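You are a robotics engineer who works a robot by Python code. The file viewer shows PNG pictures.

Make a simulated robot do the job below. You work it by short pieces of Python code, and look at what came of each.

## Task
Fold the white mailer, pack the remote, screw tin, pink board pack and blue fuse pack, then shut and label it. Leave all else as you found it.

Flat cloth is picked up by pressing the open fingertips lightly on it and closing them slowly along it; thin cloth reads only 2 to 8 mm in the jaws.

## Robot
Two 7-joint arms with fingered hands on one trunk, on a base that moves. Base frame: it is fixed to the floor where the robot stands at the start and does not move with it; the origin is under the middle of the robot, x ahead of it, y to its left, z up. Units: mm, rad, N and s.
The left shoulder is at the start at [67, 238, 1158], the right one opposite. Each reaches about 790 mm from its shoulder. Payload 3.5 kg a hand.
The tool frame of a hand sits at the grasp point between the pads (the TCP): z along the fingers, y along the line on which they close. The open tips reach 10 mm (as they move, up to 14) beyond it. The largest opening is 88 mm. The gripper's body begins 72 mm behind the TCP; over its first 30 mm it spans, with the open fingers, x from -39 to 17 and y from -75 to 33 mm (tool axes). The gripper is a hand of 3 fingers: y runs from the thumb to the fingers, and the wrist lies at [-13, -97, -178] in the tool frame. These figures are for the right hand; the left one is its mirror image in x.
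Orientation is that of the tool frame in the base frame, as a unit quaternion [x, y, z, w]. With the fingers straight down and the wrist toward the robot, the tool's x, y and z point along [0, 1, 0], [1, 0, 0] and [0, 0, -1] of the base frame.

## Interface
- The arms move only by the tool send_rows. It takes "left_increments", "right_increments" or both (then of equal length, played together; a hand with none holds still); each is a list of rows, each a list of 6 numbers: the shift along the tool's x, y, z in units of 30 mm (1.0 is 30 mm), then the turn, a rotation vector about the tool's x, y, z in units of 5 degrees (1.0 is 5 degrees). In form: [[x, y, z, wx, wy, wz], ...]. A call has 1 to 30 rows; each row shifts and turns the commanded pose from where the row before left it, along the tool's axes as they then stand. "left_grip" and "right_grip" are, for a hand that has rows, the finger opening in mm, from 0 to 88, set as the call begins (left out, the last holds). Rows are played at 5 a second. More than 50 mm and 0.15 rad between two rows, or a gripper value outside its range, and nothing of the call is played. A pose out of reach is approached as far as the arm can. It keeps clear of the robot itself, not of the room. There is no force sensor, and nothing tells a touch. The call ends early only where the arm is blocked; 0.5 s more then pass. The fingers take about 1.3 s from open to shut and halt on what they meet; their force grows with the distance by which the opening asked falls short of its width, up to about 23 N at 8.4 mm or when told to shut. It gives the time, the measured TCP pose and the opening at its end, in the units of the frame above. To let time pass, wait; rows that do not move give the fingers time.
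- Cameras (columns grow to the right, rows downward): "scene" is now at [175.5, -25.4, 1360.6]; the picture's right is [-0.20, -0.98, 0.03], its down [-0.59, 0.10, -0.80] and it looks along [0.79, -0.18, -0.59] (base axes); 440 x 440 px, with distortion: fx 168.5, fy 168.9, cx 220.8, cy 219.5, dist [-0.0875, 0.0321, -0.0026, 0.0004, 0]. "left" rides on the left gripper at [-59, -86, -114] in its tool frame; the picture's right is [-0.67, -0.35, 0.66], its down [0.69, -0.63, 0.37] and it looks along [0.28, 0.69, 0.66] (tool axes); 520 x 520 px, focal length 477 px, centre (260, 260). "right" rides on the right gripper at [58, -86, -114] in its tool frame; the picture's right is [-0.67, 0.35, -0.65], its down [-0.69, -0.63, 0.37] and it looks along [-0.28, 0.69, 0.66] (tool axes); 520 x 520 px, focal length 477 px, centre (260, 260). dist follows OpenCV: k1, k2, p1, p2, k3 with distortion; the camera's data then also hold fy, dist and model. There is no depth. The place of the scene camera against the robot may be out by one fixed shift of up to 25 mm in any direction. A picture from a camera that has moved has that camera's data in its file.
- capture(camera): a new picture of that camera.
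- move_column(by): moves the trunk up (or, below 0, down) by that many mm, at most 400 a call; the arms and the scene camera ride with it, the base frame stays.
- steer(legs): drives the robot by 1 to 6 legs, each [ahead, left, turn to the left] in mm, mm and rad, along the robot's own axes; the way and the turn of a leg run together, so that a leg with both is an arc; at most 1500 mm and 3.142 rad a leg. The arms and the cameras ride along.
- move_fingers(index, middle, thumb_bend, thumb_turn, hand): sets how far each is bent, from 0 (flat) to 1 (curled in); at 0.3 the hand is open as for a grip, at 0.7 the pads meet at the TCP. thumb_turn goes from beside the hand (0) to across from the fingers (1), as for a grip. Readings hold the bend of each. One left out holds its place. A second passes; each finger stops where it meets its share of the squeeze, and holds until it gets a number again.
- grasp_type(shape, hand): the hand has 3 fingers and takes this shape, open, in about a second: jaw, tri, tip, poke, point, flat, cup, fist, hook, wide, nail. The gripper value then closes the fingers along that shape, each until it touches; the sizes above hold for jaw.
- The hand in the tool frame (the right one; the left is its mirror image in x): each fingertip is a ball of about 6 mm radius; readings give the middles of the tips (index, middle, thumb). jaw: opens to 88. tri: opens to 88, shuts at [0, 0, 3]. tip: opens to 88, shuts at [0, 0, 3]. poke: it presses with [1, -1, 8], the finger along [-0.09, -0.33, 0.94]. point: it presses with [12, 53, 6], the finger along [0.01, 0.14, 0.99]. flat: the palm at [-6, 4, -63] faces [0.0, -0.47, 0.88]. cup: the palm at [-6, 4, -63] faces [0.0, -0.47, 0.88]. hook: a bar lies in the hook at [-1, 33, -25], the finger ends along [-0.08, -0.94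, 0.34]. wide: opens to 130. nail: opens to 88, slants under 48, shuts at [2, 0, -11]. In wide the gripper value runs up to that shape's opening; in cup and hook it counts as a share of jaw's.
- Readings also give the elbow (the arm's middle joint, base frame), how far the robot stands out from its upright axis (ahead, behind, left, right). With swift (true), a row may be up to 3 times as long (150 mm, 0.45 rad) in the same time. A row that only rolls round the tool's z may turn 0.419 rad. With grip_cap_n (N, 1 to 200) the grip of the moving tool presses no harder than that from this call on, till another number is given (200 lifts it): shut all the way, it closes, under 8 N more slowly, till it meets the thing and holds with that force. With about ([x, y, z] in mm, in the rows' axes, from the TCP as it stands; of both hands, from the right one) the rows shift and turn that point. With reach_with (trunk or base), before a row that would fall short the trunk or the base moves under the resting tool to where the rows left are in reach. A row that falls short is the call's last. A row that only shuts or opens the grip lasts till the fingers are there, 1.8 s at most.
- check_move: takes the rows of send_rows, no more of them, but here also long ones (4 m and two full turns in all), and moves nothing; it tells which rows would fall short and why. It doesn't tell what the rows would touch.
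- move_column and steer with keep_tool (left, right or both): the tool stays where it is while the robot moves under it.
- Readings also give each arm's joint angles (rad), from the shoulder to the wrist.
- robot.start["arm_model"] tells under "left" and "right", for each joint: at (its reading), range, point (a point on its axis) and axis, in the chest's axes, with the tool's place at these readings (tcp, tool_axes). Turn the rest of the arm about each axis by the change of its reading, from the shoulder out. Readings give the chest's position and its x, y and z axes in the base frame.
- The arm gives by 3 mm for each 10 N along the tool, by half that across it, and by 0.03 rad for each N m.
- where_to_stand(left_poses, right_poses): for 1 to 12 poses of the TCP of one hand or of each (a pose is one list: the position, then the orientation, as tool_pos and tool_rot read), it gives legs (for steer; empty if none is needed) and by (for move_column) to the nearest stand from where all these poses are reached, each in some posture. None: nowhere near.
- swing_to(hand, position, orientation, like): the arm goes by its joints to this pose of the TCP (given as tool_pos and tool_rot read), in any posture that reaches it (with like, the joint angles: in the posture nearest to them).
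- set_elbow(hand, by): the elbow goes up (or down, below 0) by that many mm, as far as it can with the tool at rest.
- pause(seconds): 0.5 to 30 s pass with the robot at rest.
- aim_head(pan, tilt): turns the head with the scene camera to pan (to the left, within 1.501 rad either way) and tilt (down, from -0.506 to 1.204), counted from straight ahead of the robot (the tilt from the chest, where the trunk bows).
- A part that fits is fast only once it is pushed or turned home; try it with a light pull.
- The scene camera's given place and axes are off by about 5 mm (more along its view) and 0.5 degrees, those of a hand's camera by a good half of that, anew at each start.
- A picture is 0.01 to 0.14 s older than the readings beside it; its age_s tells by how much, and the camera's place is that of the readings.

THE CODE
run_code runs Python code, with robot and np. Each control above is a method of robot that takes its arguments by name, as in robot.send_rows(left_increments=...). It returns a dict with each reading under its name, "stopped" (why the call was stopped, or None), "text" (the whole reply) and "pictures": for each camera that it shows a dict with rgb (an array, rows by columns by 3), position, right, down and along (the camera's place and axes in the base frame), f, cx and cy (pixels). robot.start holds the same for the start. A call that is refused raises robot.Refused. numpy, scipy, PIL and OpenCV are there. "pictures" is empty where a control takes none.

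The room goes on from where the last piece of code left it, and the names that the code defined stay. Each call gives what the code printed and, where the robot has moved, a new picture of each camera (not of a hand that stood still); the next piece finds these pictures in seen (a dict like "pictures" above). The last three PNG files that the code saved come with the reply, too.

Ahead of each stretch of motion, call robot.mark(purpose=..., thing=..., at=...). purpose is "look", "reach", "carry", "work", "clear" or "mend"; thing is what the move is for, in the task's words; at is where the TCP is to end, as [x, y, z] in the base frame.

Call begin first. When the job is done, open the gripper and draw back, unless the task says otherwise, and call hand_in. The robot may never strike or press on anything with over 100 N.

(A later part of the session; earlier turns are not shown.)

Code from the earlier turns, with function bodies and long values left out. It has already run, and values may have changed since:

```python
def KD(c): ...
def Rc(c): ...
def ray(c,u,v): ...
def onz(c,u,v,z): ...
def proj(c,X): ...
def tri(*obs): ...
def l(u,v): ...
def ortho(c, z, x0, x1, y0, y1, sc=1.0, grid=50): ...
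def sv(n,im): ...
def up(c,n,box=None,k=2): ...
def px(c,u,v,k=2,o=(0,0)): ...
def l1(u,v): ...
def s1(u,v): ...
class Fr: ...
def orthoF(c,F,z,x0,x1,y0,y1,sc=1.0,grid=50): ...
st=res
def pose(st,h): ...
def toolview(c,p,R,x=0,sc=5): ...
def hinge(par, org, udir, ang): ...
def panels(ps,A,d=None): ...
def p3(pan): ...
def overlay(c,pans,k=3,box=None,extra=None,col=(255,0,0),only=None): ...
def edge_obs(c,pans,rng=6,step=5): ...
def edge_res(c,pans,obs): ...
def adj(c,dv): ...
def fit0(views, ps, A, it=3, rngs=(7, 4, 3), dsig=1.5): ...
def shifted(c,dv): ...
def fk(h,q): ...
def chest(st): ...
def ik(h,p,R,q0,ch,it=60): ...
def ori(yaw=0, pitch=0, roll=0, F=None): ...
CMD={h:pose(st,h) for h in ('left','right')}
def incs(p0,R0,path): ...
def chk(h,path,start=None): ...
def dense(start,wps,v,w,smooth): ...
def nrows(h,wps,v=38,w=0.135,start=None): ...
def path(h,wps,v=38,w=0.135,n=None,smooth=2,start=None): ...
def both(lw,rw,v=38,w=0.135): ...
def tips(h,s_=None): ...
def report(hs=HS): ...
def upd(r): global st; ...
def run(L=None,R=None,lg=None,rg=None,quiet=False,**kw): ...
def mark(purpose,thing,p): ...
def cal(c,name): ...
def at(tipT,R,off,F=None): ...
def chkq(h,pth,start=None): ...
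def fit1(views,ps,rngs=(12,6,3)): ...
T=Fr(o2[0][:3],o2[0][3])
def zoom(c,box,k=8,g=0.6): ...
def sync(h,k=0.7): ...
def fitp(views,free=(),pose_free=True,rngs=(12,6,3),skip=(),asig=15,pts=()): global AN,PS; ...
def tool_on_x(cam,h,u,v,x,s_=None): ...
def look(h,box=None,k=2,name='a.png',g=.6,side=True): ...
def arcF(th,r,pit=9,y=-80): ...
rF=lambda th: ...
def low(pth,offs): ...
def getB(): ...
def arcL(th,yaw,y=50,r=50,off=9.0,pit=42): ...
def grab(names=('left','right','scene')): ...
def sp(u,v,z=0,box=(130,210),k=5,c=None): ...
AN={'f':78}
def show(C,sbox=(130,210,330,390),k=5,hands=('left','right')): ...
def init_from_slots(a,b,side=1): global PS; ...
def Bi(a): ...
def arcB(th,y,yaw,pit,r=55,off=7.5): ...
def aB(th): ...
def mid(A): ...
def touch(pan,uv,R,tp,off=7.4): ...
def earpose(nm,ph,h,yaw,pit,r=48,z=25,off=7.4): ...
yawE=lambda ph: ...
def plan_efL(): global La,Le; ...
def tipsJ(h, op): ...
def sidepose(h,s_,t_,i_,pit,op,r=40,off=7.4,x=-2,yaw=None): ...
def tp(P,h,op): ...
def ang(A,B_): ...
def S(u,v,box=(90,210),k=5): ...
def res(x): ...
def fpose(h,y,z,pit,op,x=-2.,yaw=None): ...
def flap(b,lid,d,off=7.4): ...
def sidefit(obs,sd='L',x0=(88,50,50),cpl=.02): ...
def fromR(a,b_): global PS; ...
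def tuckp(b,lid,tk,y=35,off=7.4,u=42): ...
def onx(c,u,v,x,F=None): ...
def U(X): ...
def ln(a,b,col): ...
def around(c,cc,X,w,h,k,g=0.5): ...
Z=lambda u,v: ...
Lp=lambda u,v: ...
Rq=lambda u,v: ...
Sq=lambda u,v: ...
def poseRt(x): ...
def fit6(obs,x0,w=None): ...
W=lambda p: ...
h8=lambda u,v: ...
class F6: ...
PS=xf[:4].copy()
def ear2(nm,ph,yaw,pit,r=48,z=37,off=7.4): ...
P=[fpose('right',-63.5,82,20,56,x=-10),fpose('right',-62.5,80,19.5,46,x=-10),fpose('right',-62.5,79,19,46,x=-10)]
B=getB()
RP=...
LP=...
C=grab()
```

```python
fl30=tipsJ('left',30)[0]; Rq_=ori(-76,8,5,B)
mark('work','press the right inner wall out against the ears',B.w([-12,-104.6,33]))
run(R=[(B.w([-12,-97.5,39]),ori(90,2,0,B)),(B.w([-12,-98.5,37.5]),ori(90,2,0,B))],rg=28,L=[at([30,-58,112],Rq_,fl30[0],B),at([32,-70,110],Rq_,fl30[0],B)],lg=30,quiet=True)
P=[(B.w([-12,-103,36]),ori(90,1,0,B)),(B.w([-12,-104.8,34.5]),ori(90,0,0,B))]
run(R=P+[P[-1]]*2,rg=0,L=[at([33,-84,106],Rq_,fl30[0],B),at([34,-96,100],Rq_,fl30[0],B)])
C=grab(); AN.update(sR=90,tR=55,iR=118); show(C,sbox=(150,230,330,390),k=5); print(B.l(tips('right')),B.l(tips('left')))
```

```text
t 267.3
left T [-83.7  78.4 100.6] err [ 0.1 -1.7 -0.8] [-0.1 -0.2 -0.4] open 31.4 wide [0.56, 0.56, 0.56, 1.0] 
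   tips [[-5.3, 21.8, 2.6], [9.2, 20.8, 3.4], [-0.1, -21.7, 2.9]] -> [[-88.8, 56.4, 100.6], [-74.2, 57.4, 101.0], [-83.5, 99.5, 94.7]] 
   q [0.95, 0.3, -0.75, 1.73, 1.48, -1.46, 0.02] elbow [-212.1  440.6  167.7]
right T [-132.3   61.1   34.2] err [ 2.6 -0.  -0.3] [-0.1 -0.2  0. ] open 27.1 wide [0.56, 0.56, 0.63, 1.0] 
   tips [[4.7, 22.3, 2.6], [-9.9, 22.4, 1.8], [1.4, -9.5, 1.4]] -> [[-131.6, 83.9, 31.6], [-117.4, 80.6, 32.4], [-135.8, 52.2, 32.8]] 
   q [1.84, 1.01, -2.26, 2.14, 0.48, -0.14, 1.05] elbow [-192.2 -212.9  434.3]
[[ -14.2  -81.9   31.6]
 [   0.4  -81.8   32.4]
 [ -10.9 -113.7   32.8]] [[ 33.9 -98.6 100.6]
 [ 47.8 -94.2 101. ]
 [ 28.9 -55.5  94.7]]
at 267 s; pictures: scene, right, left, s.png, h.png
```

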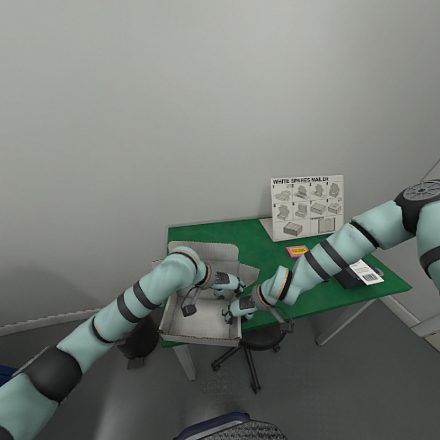

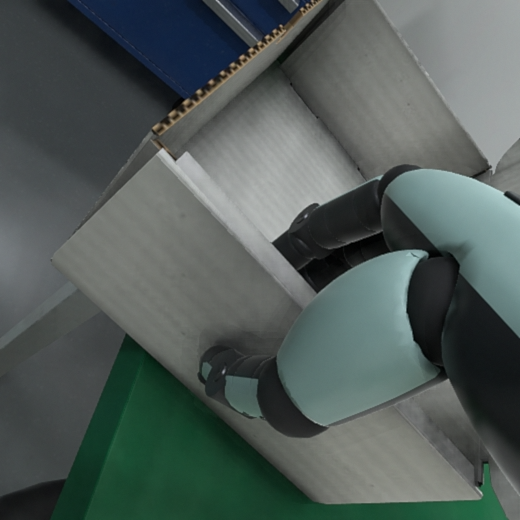

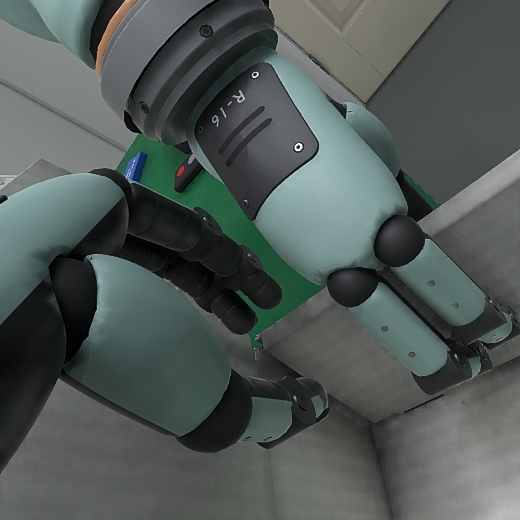

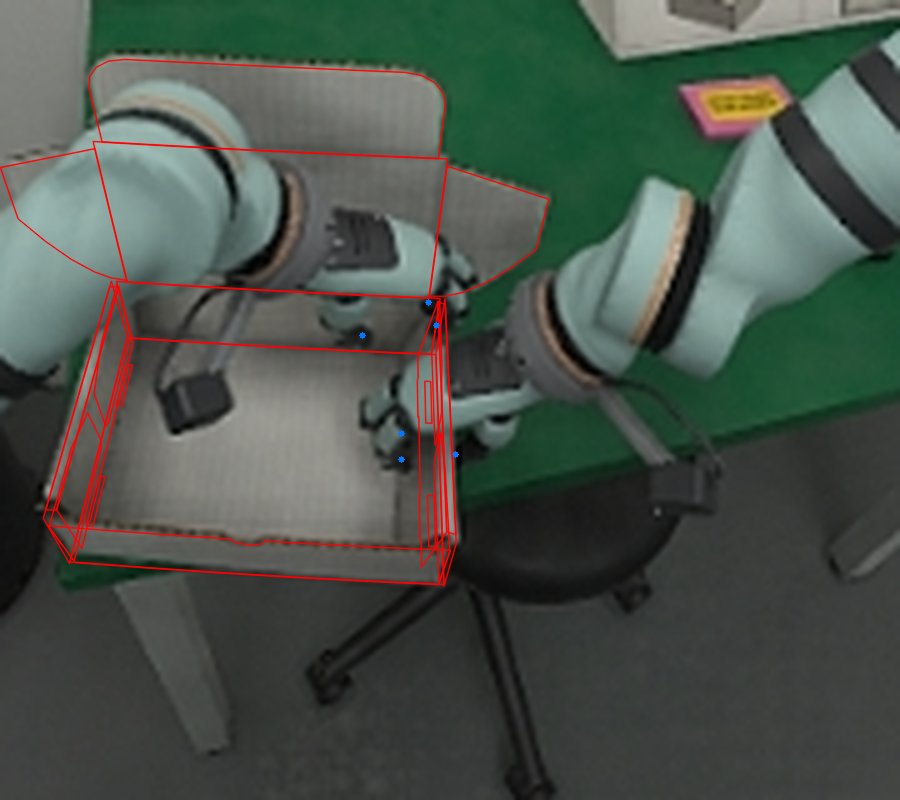

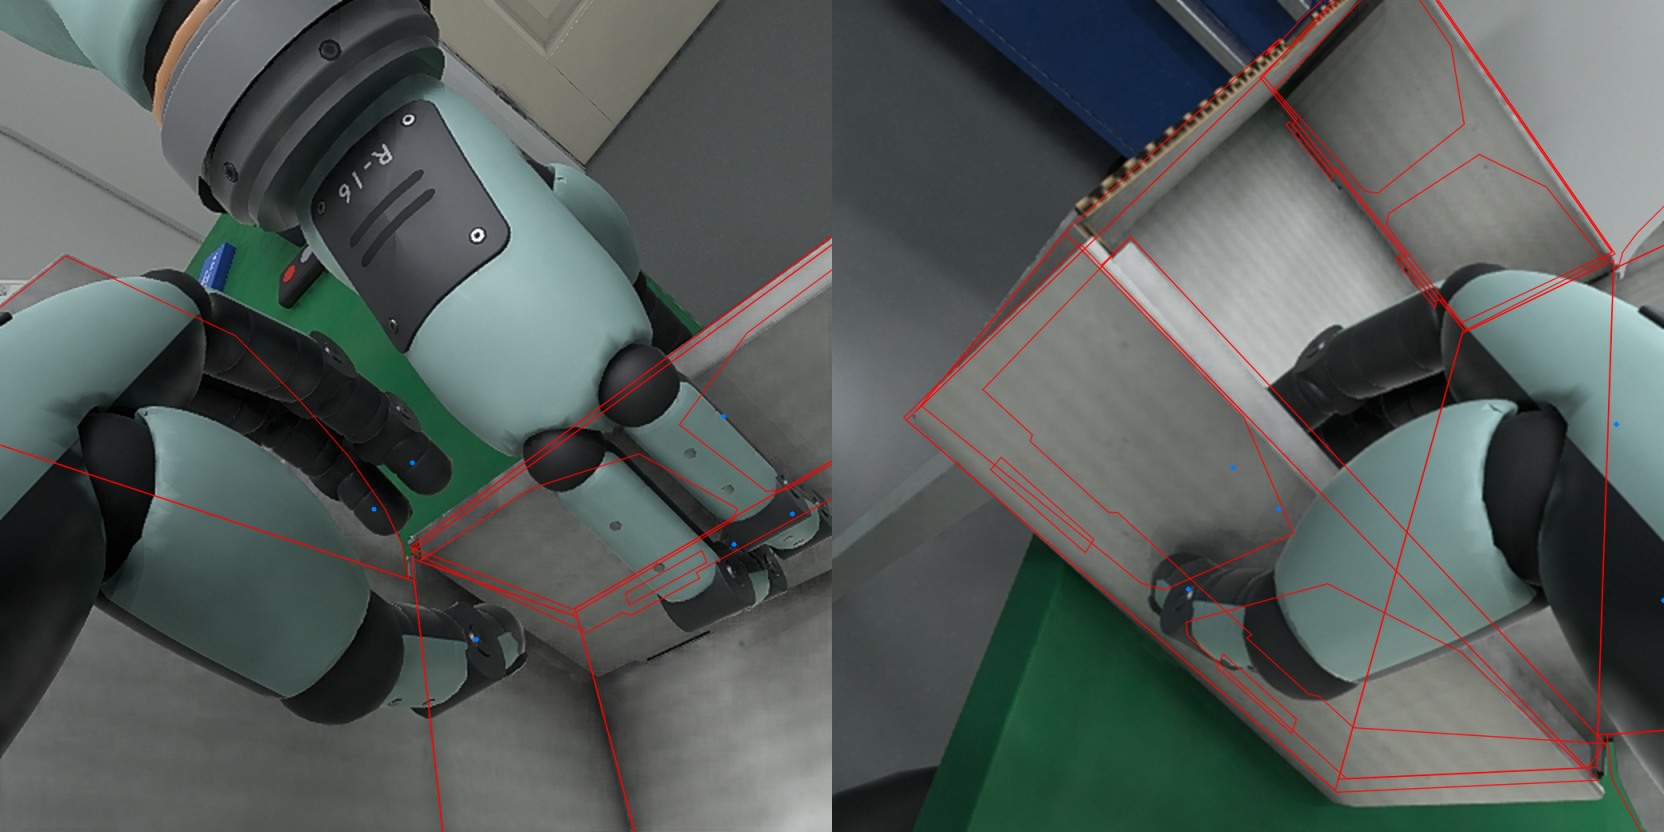

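```python
pv=np.array([0,-9.5,1.5]); p0=B.l(CMD['right'][0]+CMD['right'][1]@pv)
P=[at(p0,ori(90,p,0,B),pv,B) for p in (5,10,13)]
print(chk('right',P)[:100])
mark('work','press the right inner wall out against the ears',P[-1][0])
run(R=P+[P[-1]]*2)
C=grab(); show(C,sbox=(150,230,330,390),k=5); print(B.l(tips('right')),B.l(tips('left')))
```

```text
every row is in reach
right fingertips at the last pose, as now bent (base frame): [[682.0, 400.0, 8
t 268.5
right T [-134.    59.7   36. ] err [ 0.9 -0.9 -0.6] [-0.4  0.1 -0.1] open 19.2 wide [0.61, 0.61, 0.79, 1.0] 
   tips [[5.9, 16.9, 2.6], [-9.9, 16.8, 1.9], [-0.5, -3.5, -0.5]] -> [[-135.7, 77.6, 37.2], [-120.4, 73.7, 37.8], [-134.3, 56.1, 35.7]] 
   q [1.52, 1.2, -2.0, 2.13, 0.3, -0.02, 0.94] elbow [-230.5 -273.   381.8]
[[ -16.7  -89.    37.2]
 [  -0.9  -89.3   37.8]
 [ -10.4 -109.6   35.7]] [[ 34.  -98.8 100.6]
 [ 47.9 -94.3 101. ]
 [ 29.  -55.7  94.7]]
at 269 s; pictures: scene, right, s.png, h.png
```

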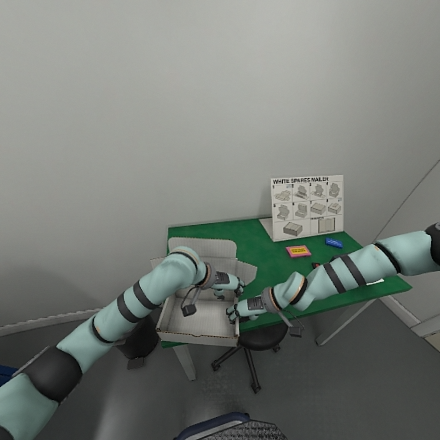

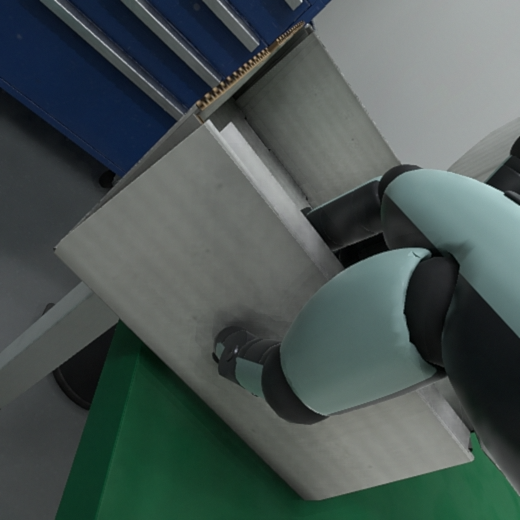

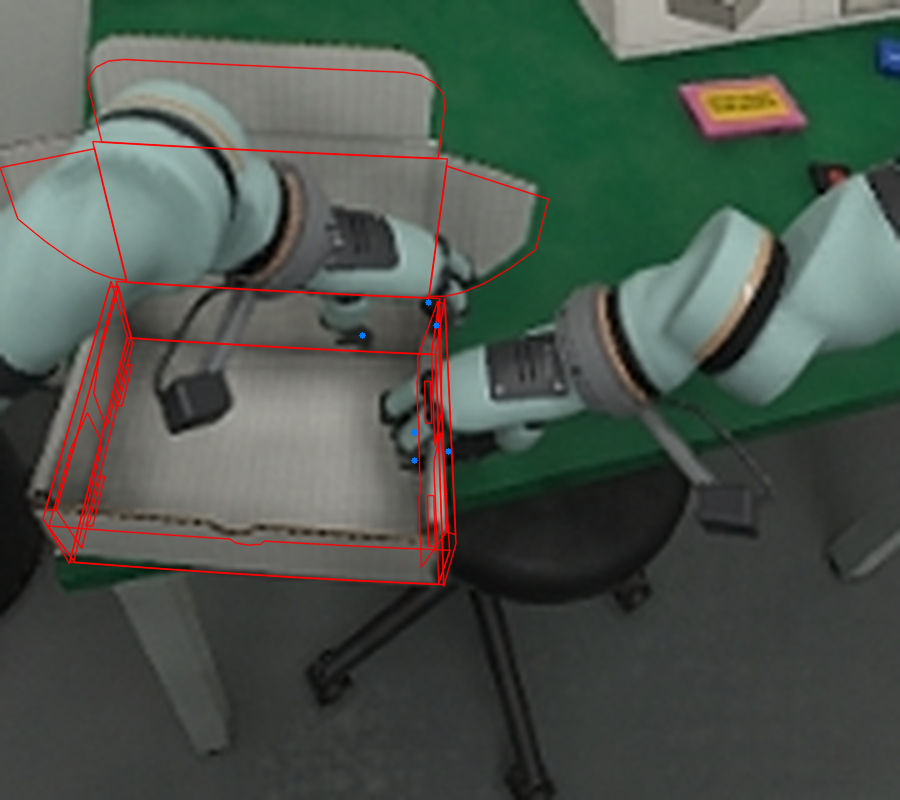

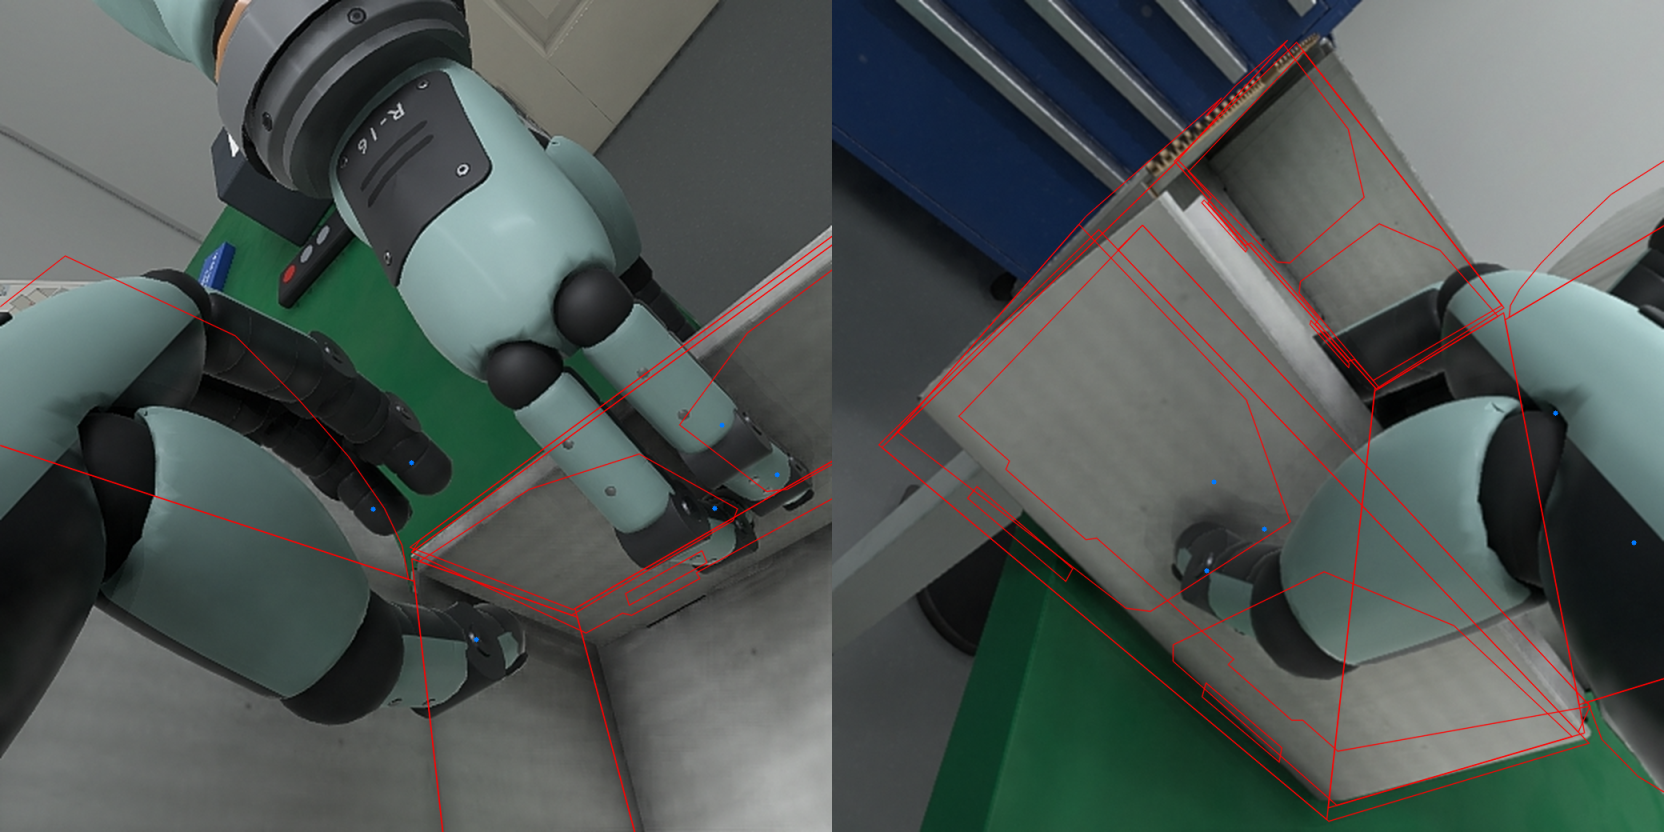

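```python
cs=cal(C['scene'],'scene'); cl=cal(C['left'],'left'); cr=cal(C['right'],'right')
sv('a.png',np.hstack([zoom(C['left'],(350,330,480,430),8,0.5),zoom(C['right'],(170,80,270,180),8,0.7)]))
S5=lambda u,v:np.array([150,230])+(np.array([u,v])+.5)/5-.5
obs=[(cr,[-70,-108.5,-2],h8(921-832,399)),(cr,[70,-108.5,-2],h8(1333-832,800)),(cr,[-66,99.8,69.5],h8(1330-832,52)),(cr,[-63,99.5,1.5],h8(1213-832,160)),(cr,[-22,99.5,0],h8(1253-832,243)),
(cr,[-70,-104.3,67],h8(1147-832,172)),(cs,[-72,104,67],S5(38,493)),(cs,[-72,0,60],S5(233,530)),(cs,[69,156,171],S5(-5,150)),(cs,[70,-156,172],S5(537,186)),(cl,[68,-20,0],h8(628,770))]
obs=[o for i,o in enumerate(obs) if i not in (8,10)]
x6=fit6(obs,np.r_[PS[:4],0,0]); PS=x6.copy(); F0=F6(x6); print(F0.l(tips('right')),F0.l(tips('left')))
print(T.l(p3(panels(PS,AN)['base'])))
AN.update(tR=80,iR=91); show(C,sbox=(150,230,330,390),k=5)
```

```text
[[-6.4, -2.0], [0.9, 0.1], [0.4, -1.8], [-2.7, 4.2], [8.5, 0.4], [3.4, 2.5], [-3.0, 4.9], [-1.6, -0.3], [1.1, 3.9]]
[-95.8 166.2   7.1] -15.54514924540108 [-0.4  1.7]
[[ -15.6  -96.2   29. ]
 [   0.2  -96.    30.1]
 [  -8.5 -116.6   27.6]] [[  33.5 -104.8   93.9]
 [  47.2  -99.9   94.7]
 [  27.2  -61.8   88.1]]
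[[-191.3   81.4    9.9]
 [ -57.8   44.3    5.7]
 [  -0.3  251.1    4.2]
 [-133.8  288.2    8.4]]
at 269 s; pictures: a.png, s.png, h.png
```

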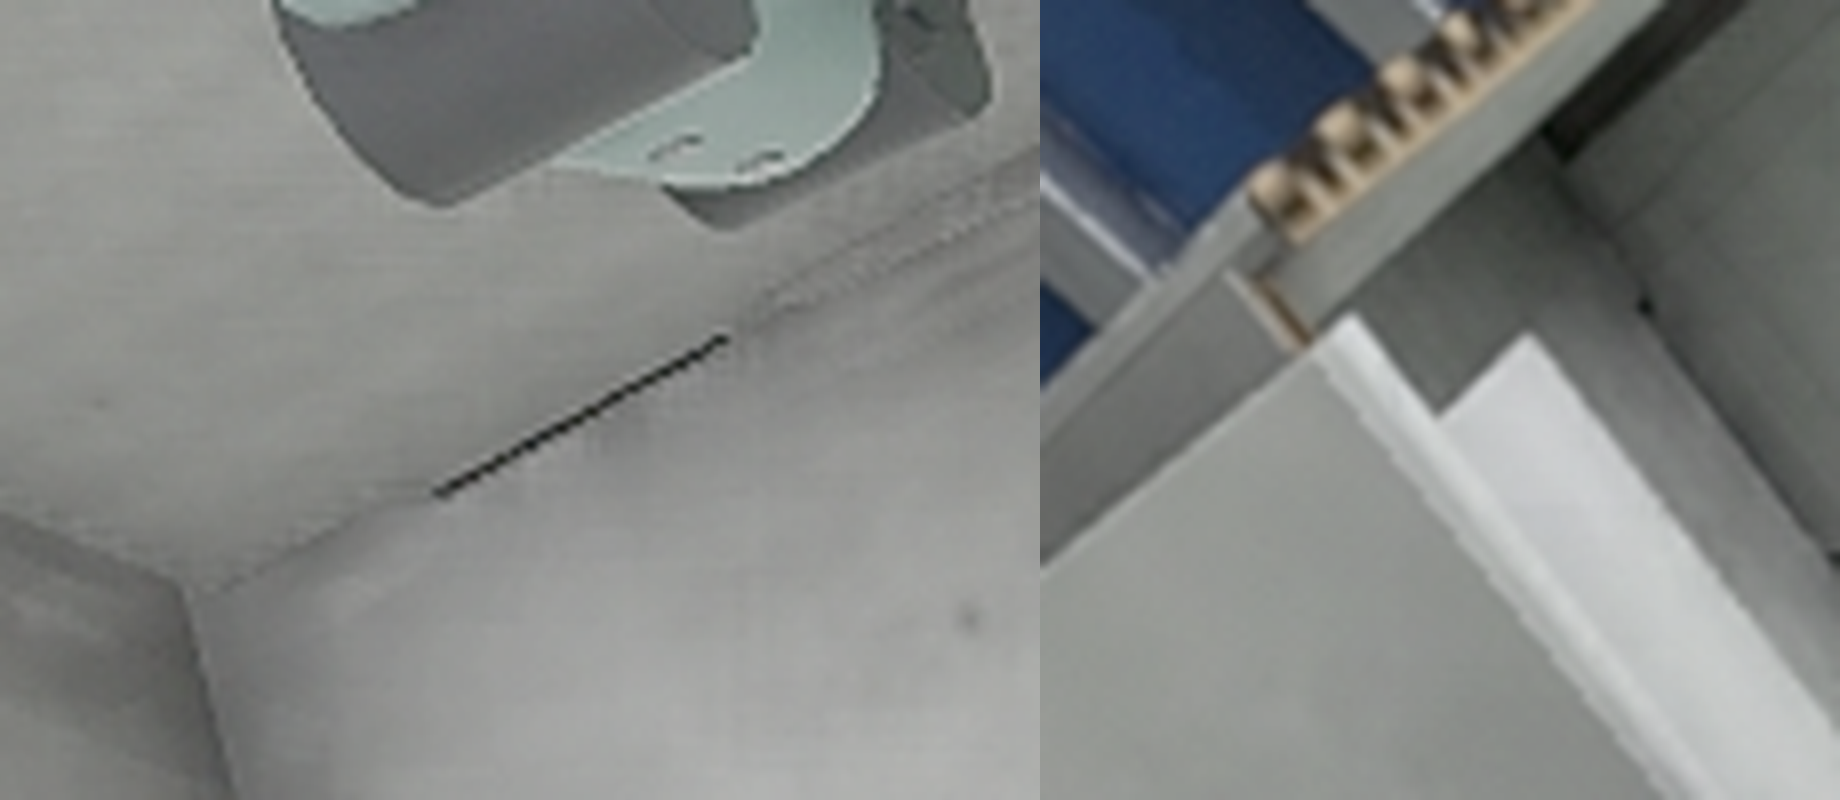

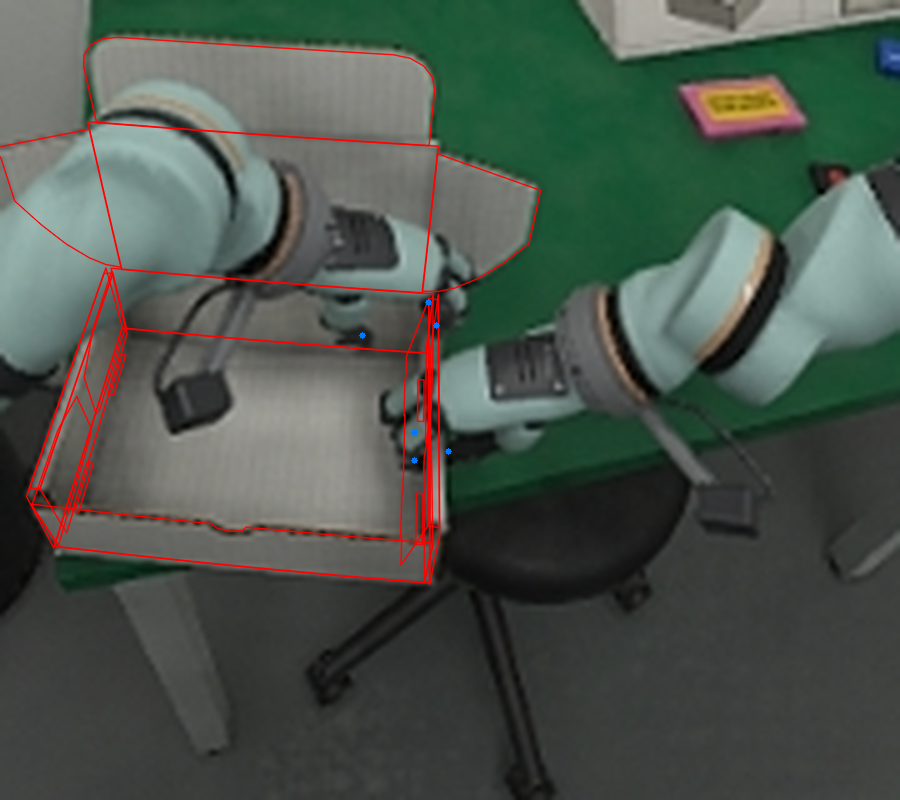

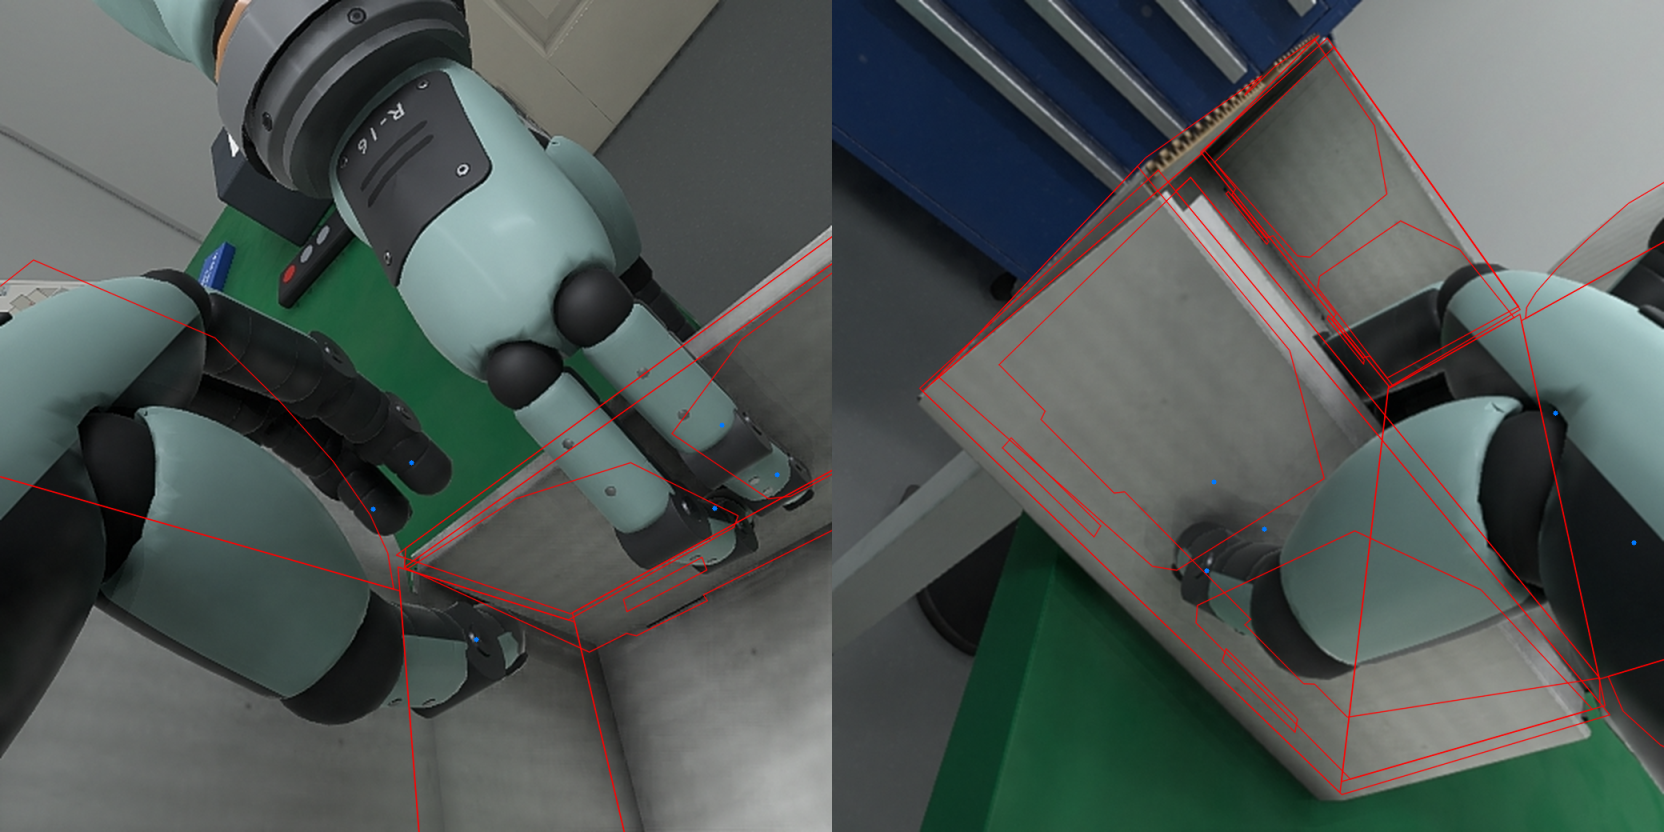

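```python
import inspect
C=grab()
report()
print(PS, AN)
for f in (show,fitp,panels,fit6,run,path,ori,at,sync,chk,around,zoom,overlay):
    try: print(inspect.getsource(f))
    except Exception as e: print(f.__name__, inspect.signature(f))
show(C)
```

```text
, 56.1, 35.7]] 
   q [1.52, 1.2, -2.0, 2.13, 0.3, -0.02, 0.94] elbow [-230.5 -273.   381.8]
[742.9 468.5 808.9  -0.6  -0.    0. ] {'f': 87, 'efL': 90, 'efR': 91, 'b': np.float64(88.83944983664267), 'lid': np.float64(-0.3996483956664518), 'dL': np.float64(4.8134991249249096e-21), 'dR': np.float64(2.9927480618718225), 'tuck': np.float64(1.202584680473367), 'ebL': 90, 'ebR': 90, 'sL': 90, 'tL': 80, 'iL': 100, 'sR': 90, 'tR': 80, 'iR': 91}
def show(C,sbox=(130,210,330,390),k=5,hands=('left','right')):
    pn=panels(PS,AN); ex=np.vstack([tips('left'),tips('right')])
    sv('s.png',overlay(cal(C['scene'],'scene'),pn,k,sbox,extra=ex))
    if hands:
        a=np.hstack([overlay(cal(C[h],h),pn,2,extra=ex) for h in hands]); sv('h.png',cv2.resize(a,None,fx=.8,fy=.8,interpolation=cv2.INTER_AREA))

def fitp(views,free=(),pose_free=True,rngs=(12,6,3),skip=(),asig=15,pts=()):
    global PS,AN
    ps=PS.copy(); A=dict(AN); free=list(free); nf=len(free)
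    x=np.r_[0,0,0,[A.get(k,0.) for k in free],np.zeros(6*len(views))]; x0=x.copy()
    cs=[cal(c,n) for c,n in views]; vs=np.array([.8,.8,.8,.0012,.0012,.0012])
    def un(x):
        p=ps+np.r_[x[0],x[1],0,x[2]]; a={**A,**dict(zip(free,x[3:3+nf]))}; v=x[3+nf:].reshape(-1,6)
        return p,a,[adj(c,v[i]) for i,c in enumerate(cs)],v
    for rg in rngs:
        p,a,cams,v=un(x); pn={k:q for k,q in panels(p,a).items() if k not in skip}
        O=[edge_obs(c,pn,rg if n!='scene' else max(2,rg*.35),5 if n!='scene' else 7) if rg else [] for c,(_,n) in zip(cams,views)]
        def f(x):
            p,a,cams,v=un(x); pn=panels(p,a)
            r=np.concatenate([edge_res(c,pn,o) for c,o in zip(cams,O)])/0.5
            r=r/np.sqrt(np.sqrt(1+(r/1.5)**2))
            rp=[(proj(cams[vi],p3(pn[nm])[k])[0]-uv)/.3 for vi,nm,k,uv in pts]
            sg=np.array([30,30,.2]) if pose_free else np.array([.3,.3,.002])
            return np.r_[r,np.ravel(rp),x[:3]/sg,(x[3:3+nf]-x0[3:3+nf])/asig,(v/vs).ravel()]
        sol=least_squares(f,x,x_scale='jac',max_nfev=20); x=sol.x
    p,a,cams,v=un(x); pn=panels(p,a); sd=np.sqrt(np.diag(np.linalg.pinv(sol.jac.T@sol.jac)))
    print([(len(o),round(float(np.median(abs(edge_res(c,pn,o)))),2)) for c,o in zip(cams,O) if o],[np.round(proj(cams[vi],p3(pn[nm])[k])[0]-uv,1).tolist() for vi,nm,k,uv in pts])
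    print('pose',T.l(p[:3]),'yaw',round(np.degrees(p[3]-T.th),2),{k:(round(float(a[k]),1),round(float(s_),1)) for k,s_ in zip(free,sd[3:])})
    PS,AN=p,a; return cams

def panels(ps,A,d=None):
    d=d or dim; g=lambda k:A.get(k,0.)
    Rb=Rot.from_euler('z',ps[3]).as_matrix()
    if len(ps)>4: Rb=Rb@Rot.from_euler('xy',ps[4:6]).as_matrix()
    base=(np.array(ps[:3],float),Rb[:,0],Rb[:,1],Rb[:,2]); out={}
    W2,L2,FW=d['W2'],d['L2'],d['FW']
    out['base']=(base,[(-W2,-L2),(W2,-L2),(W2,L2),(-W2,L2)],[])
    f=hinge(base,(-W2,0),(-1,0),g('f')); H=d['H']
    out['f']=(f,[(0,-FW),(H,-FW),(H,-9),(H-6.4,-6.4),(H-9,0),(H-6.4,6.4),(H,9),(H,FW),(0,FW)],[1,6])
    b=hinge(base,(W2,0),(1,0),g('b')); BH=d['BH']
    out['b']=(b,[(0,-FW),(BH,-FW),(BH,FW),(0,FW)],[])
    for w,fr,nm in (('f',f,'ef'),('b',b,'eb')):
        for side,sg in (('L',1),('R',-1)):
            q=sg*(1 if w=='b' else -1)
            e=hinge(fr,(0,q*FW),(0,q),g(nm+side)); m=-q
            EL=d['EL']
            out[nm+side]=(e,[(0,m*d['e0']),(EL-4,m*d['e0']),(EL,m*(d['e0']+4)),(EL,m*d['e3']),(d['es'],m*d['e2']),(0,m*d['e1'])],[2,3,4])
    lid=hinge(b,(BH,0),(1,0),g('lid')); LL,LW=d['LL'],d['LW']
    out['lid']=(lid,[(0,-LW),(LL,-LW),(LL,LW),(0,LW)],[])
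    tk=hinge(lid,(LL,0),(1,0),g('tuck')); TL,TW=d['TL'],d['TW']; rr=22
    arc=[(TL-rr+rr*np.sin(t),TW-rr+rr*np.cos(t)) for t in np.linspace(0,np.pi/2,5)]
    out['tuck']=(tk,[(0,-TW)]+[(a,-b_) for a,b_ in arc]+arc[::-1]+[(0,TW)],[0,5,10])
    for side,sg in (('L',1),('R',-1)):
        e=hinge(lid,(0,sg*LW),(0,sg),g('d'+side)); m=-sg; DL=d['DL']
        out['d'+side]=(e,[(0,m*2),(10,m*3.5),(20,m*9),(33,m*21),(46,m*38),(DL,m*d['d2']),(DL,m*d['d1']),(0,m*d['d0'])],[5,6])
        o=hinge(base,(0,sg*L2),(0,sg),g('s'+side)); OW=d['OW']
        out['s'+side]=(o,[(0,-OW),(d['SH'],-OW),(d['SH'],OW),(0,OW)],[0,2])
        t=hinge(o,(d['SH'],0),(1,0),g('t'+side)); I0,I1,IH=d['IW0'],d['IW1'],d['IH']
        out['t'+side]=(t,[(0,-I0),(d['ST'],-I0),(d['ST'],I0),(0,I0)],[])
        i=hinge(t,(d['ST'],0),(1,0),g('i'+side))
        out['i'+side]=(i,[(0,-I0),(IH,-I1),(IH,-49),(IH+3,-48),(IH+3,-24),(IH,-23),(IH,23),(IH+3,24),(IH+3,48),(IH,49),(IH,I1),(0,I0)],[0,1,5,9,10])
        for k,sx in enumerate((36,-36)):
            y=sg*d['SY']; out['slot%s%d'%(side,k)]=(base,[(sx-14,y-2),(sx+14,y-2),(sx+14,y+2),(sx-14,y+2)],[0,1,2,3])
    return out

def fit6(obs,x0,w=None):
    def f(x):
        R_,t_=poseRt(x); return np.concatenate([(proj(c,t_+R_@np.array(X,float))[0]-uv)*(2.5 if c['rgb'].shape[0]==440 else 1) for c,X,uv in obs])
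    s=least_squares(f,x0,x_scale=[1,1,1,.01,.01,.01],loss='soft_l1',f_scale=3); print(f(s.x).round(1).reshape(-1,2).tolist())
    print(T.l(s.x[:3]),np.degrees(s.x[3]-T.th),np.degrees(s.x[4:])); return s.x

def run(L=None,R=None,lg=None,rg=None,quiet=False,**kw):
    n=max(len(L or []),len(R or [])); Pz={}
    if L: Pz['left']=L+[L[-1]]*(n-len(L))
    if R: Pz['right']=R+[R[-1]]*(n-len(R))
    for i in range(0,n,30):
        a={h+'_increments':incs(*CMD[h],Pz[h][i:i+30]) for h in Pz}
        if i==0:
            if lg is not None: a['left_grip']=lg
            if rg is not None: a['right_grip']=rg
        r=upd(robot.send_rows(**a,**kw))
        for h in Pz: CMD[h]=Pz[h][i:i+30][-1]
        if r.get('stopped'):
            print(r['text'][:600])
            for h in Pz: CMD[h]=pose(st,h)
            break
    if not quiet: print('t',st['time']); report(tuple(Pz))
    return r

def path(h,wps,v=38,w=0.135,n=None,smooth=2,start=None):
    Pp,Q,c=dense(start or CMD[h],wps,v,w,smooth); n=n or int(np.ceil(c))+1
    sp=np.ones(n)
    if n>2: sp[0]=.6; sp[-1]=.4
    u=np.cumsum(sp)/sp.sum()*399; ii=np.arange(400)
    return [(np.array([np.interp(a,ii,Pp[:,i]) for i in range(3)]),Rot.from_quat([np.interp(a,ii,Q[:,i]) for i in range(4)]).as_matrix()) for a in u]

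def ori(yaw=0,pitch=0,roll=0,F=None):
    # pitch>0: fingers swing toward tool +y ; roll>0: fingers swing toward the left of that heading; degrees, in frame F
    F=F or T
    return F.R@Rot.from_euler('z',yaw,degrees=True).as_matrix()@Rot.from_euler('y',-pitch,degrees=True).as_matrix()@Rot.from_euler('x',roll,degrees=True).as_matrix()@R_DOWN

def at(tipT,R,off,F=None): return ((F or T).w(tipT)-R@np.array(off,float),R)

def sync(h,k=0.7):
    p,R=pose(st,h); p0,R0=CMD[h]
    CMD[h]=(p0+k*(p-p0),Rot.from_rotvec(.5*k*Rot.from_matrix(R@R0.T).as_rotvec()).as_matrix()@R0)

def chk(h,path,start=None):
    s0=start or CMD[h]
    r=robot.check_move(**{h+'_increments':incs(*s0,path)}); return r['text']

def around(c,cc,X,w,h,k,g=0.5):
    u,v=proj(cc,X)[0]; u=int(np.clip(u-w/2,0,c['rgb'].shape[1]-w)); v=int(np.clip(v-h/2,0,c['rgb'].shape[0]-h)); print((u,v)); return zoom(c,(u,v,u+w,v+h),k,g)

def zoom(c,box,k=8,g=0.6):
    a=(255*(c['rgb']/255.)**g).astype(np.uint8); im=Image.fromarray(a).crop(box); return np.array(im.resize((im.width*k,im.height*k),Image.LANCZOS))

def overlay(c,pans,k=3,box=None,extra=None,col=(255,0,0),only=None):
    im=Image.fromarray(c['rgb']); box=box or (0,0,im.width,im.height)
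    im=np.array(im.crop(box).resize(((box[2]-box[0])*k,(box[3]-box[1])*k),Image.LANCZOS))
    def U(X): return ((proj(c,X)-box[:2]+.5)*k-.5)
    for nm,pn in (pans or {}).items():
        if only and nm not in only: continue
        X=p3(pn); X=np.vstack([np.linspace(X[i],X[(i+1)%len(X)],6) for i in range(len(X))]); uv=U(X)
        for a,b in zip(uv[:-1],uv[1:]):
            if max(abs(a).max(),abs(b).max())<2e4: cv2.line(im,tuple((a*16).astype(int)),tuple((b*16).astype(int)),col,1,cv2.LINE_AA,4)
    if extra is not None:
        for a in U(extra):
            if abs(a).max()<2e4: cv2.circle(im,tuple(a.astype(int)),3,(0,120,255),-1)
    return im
at 269 s; pictures: s.png, h.png
```

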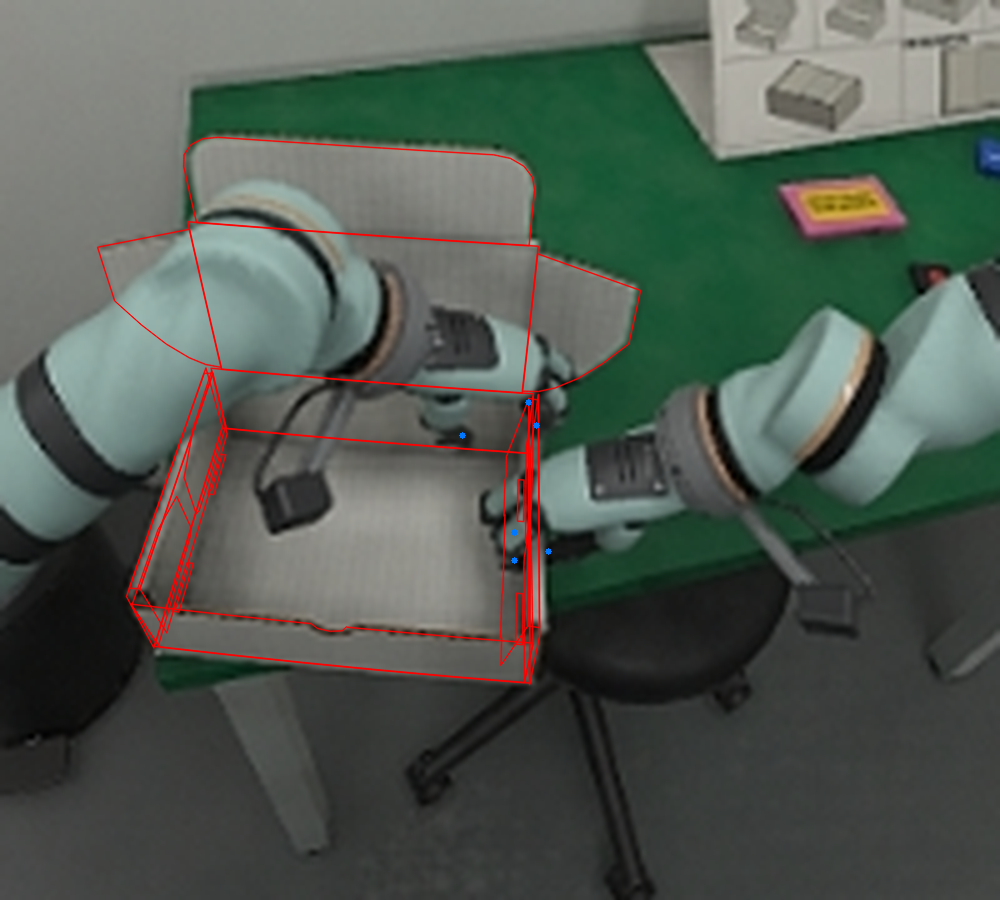

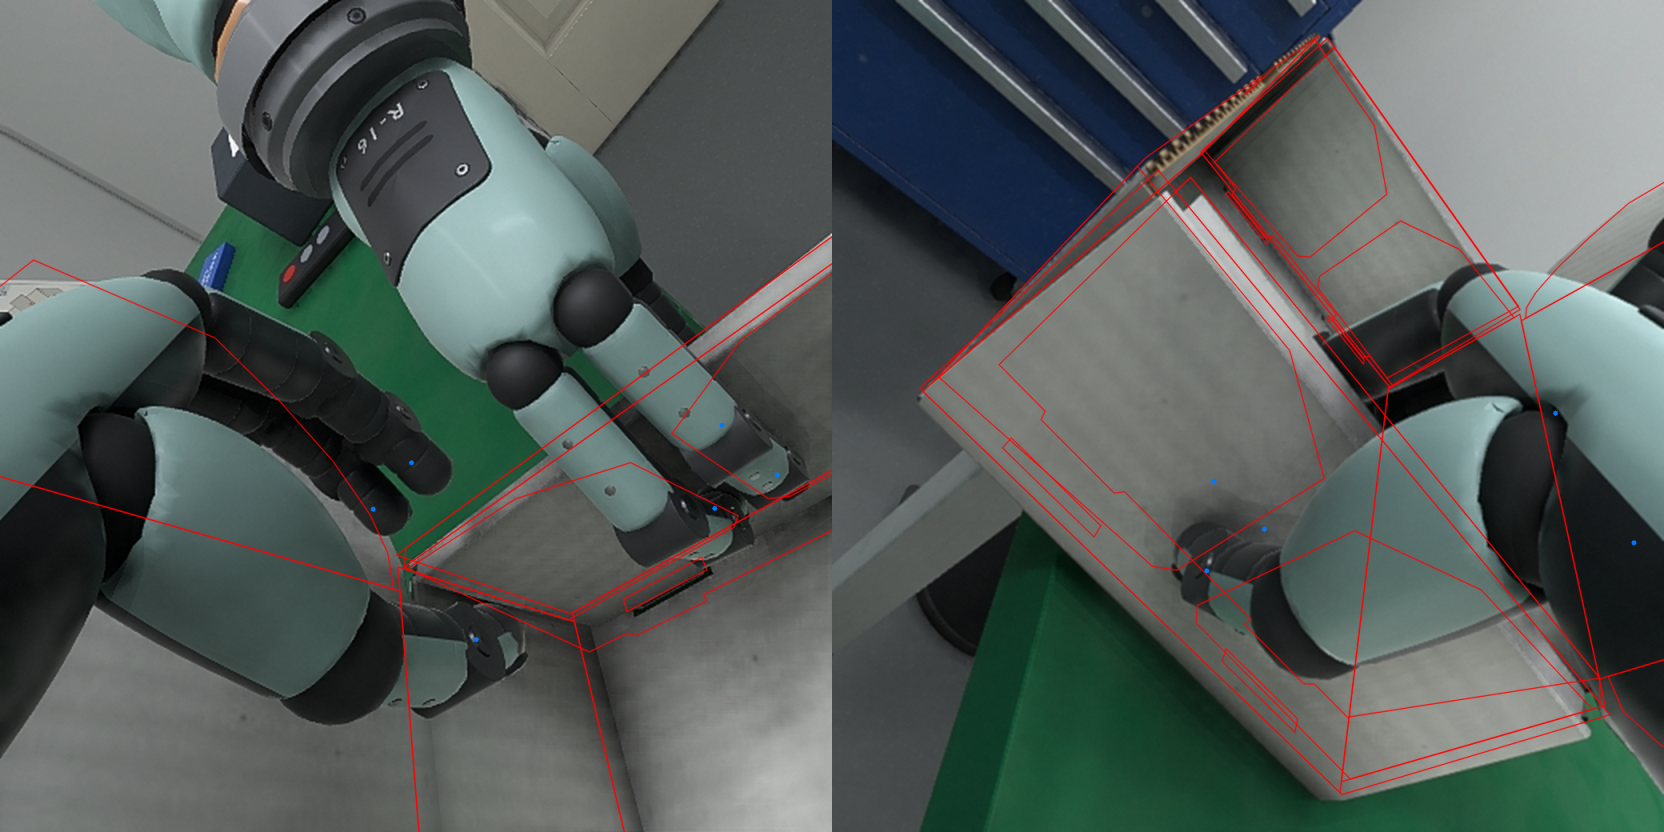

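```python
sv('a.png',zoom(C['left'],(240,270,520,440),5,0.55))
sv('b.png',zoom(C['scene'],(140,260,260,360),9,0.6))
for h in ('left','right'):
    p,R=pose(st,h); print(h,B.l(p).round(1),B.l(CMD[h][0]).round(1),[B.l(t).round(1) for t in tips(h)], st.get(h+'_opening',None))
print(list(st.keys()))
```

```text
left [ 33.7 -76.2 100.6] [ 33.2 -74.4 101.4] [array([ 34. , -98.8, 100.6]), array([ 47.9, -94.3, 101. ]), array([ 29. , -55.7,  94.7])] 31.4
right [ -10.9 -106.1   36. ] [ -12.  -105.4   36.6] [array([-16.7, -89. ,  37.2]), array([ -0.9, -89.3,  37.8]), array([ -10.4, -109.6,   35.7])] 19.2
['stopped', 'text', 'time', 'left_tool_pos', 'left_tool_rot', 'left_opening', 'left_shape', 'left_bend', 'left_fingertips', 'left_joint angles', 'left_elbow', 'right_tool_pos', 'right_tool_rot', 'right_opening', 'right_shape', 'right_bend', 'right_fingertips', 'right_joint angles', 'right_elbow', 'trunk travel left (down, up)', 'robot x, y, heading', 'stands out', 'chest position', 'chest axes', 'head pan, tilt', 'pictures', "left joints allow a turn about the tool's z of", "right joints allow a turn about the tool's z of"]
at 269 s; pictures: a.png, b.png
```

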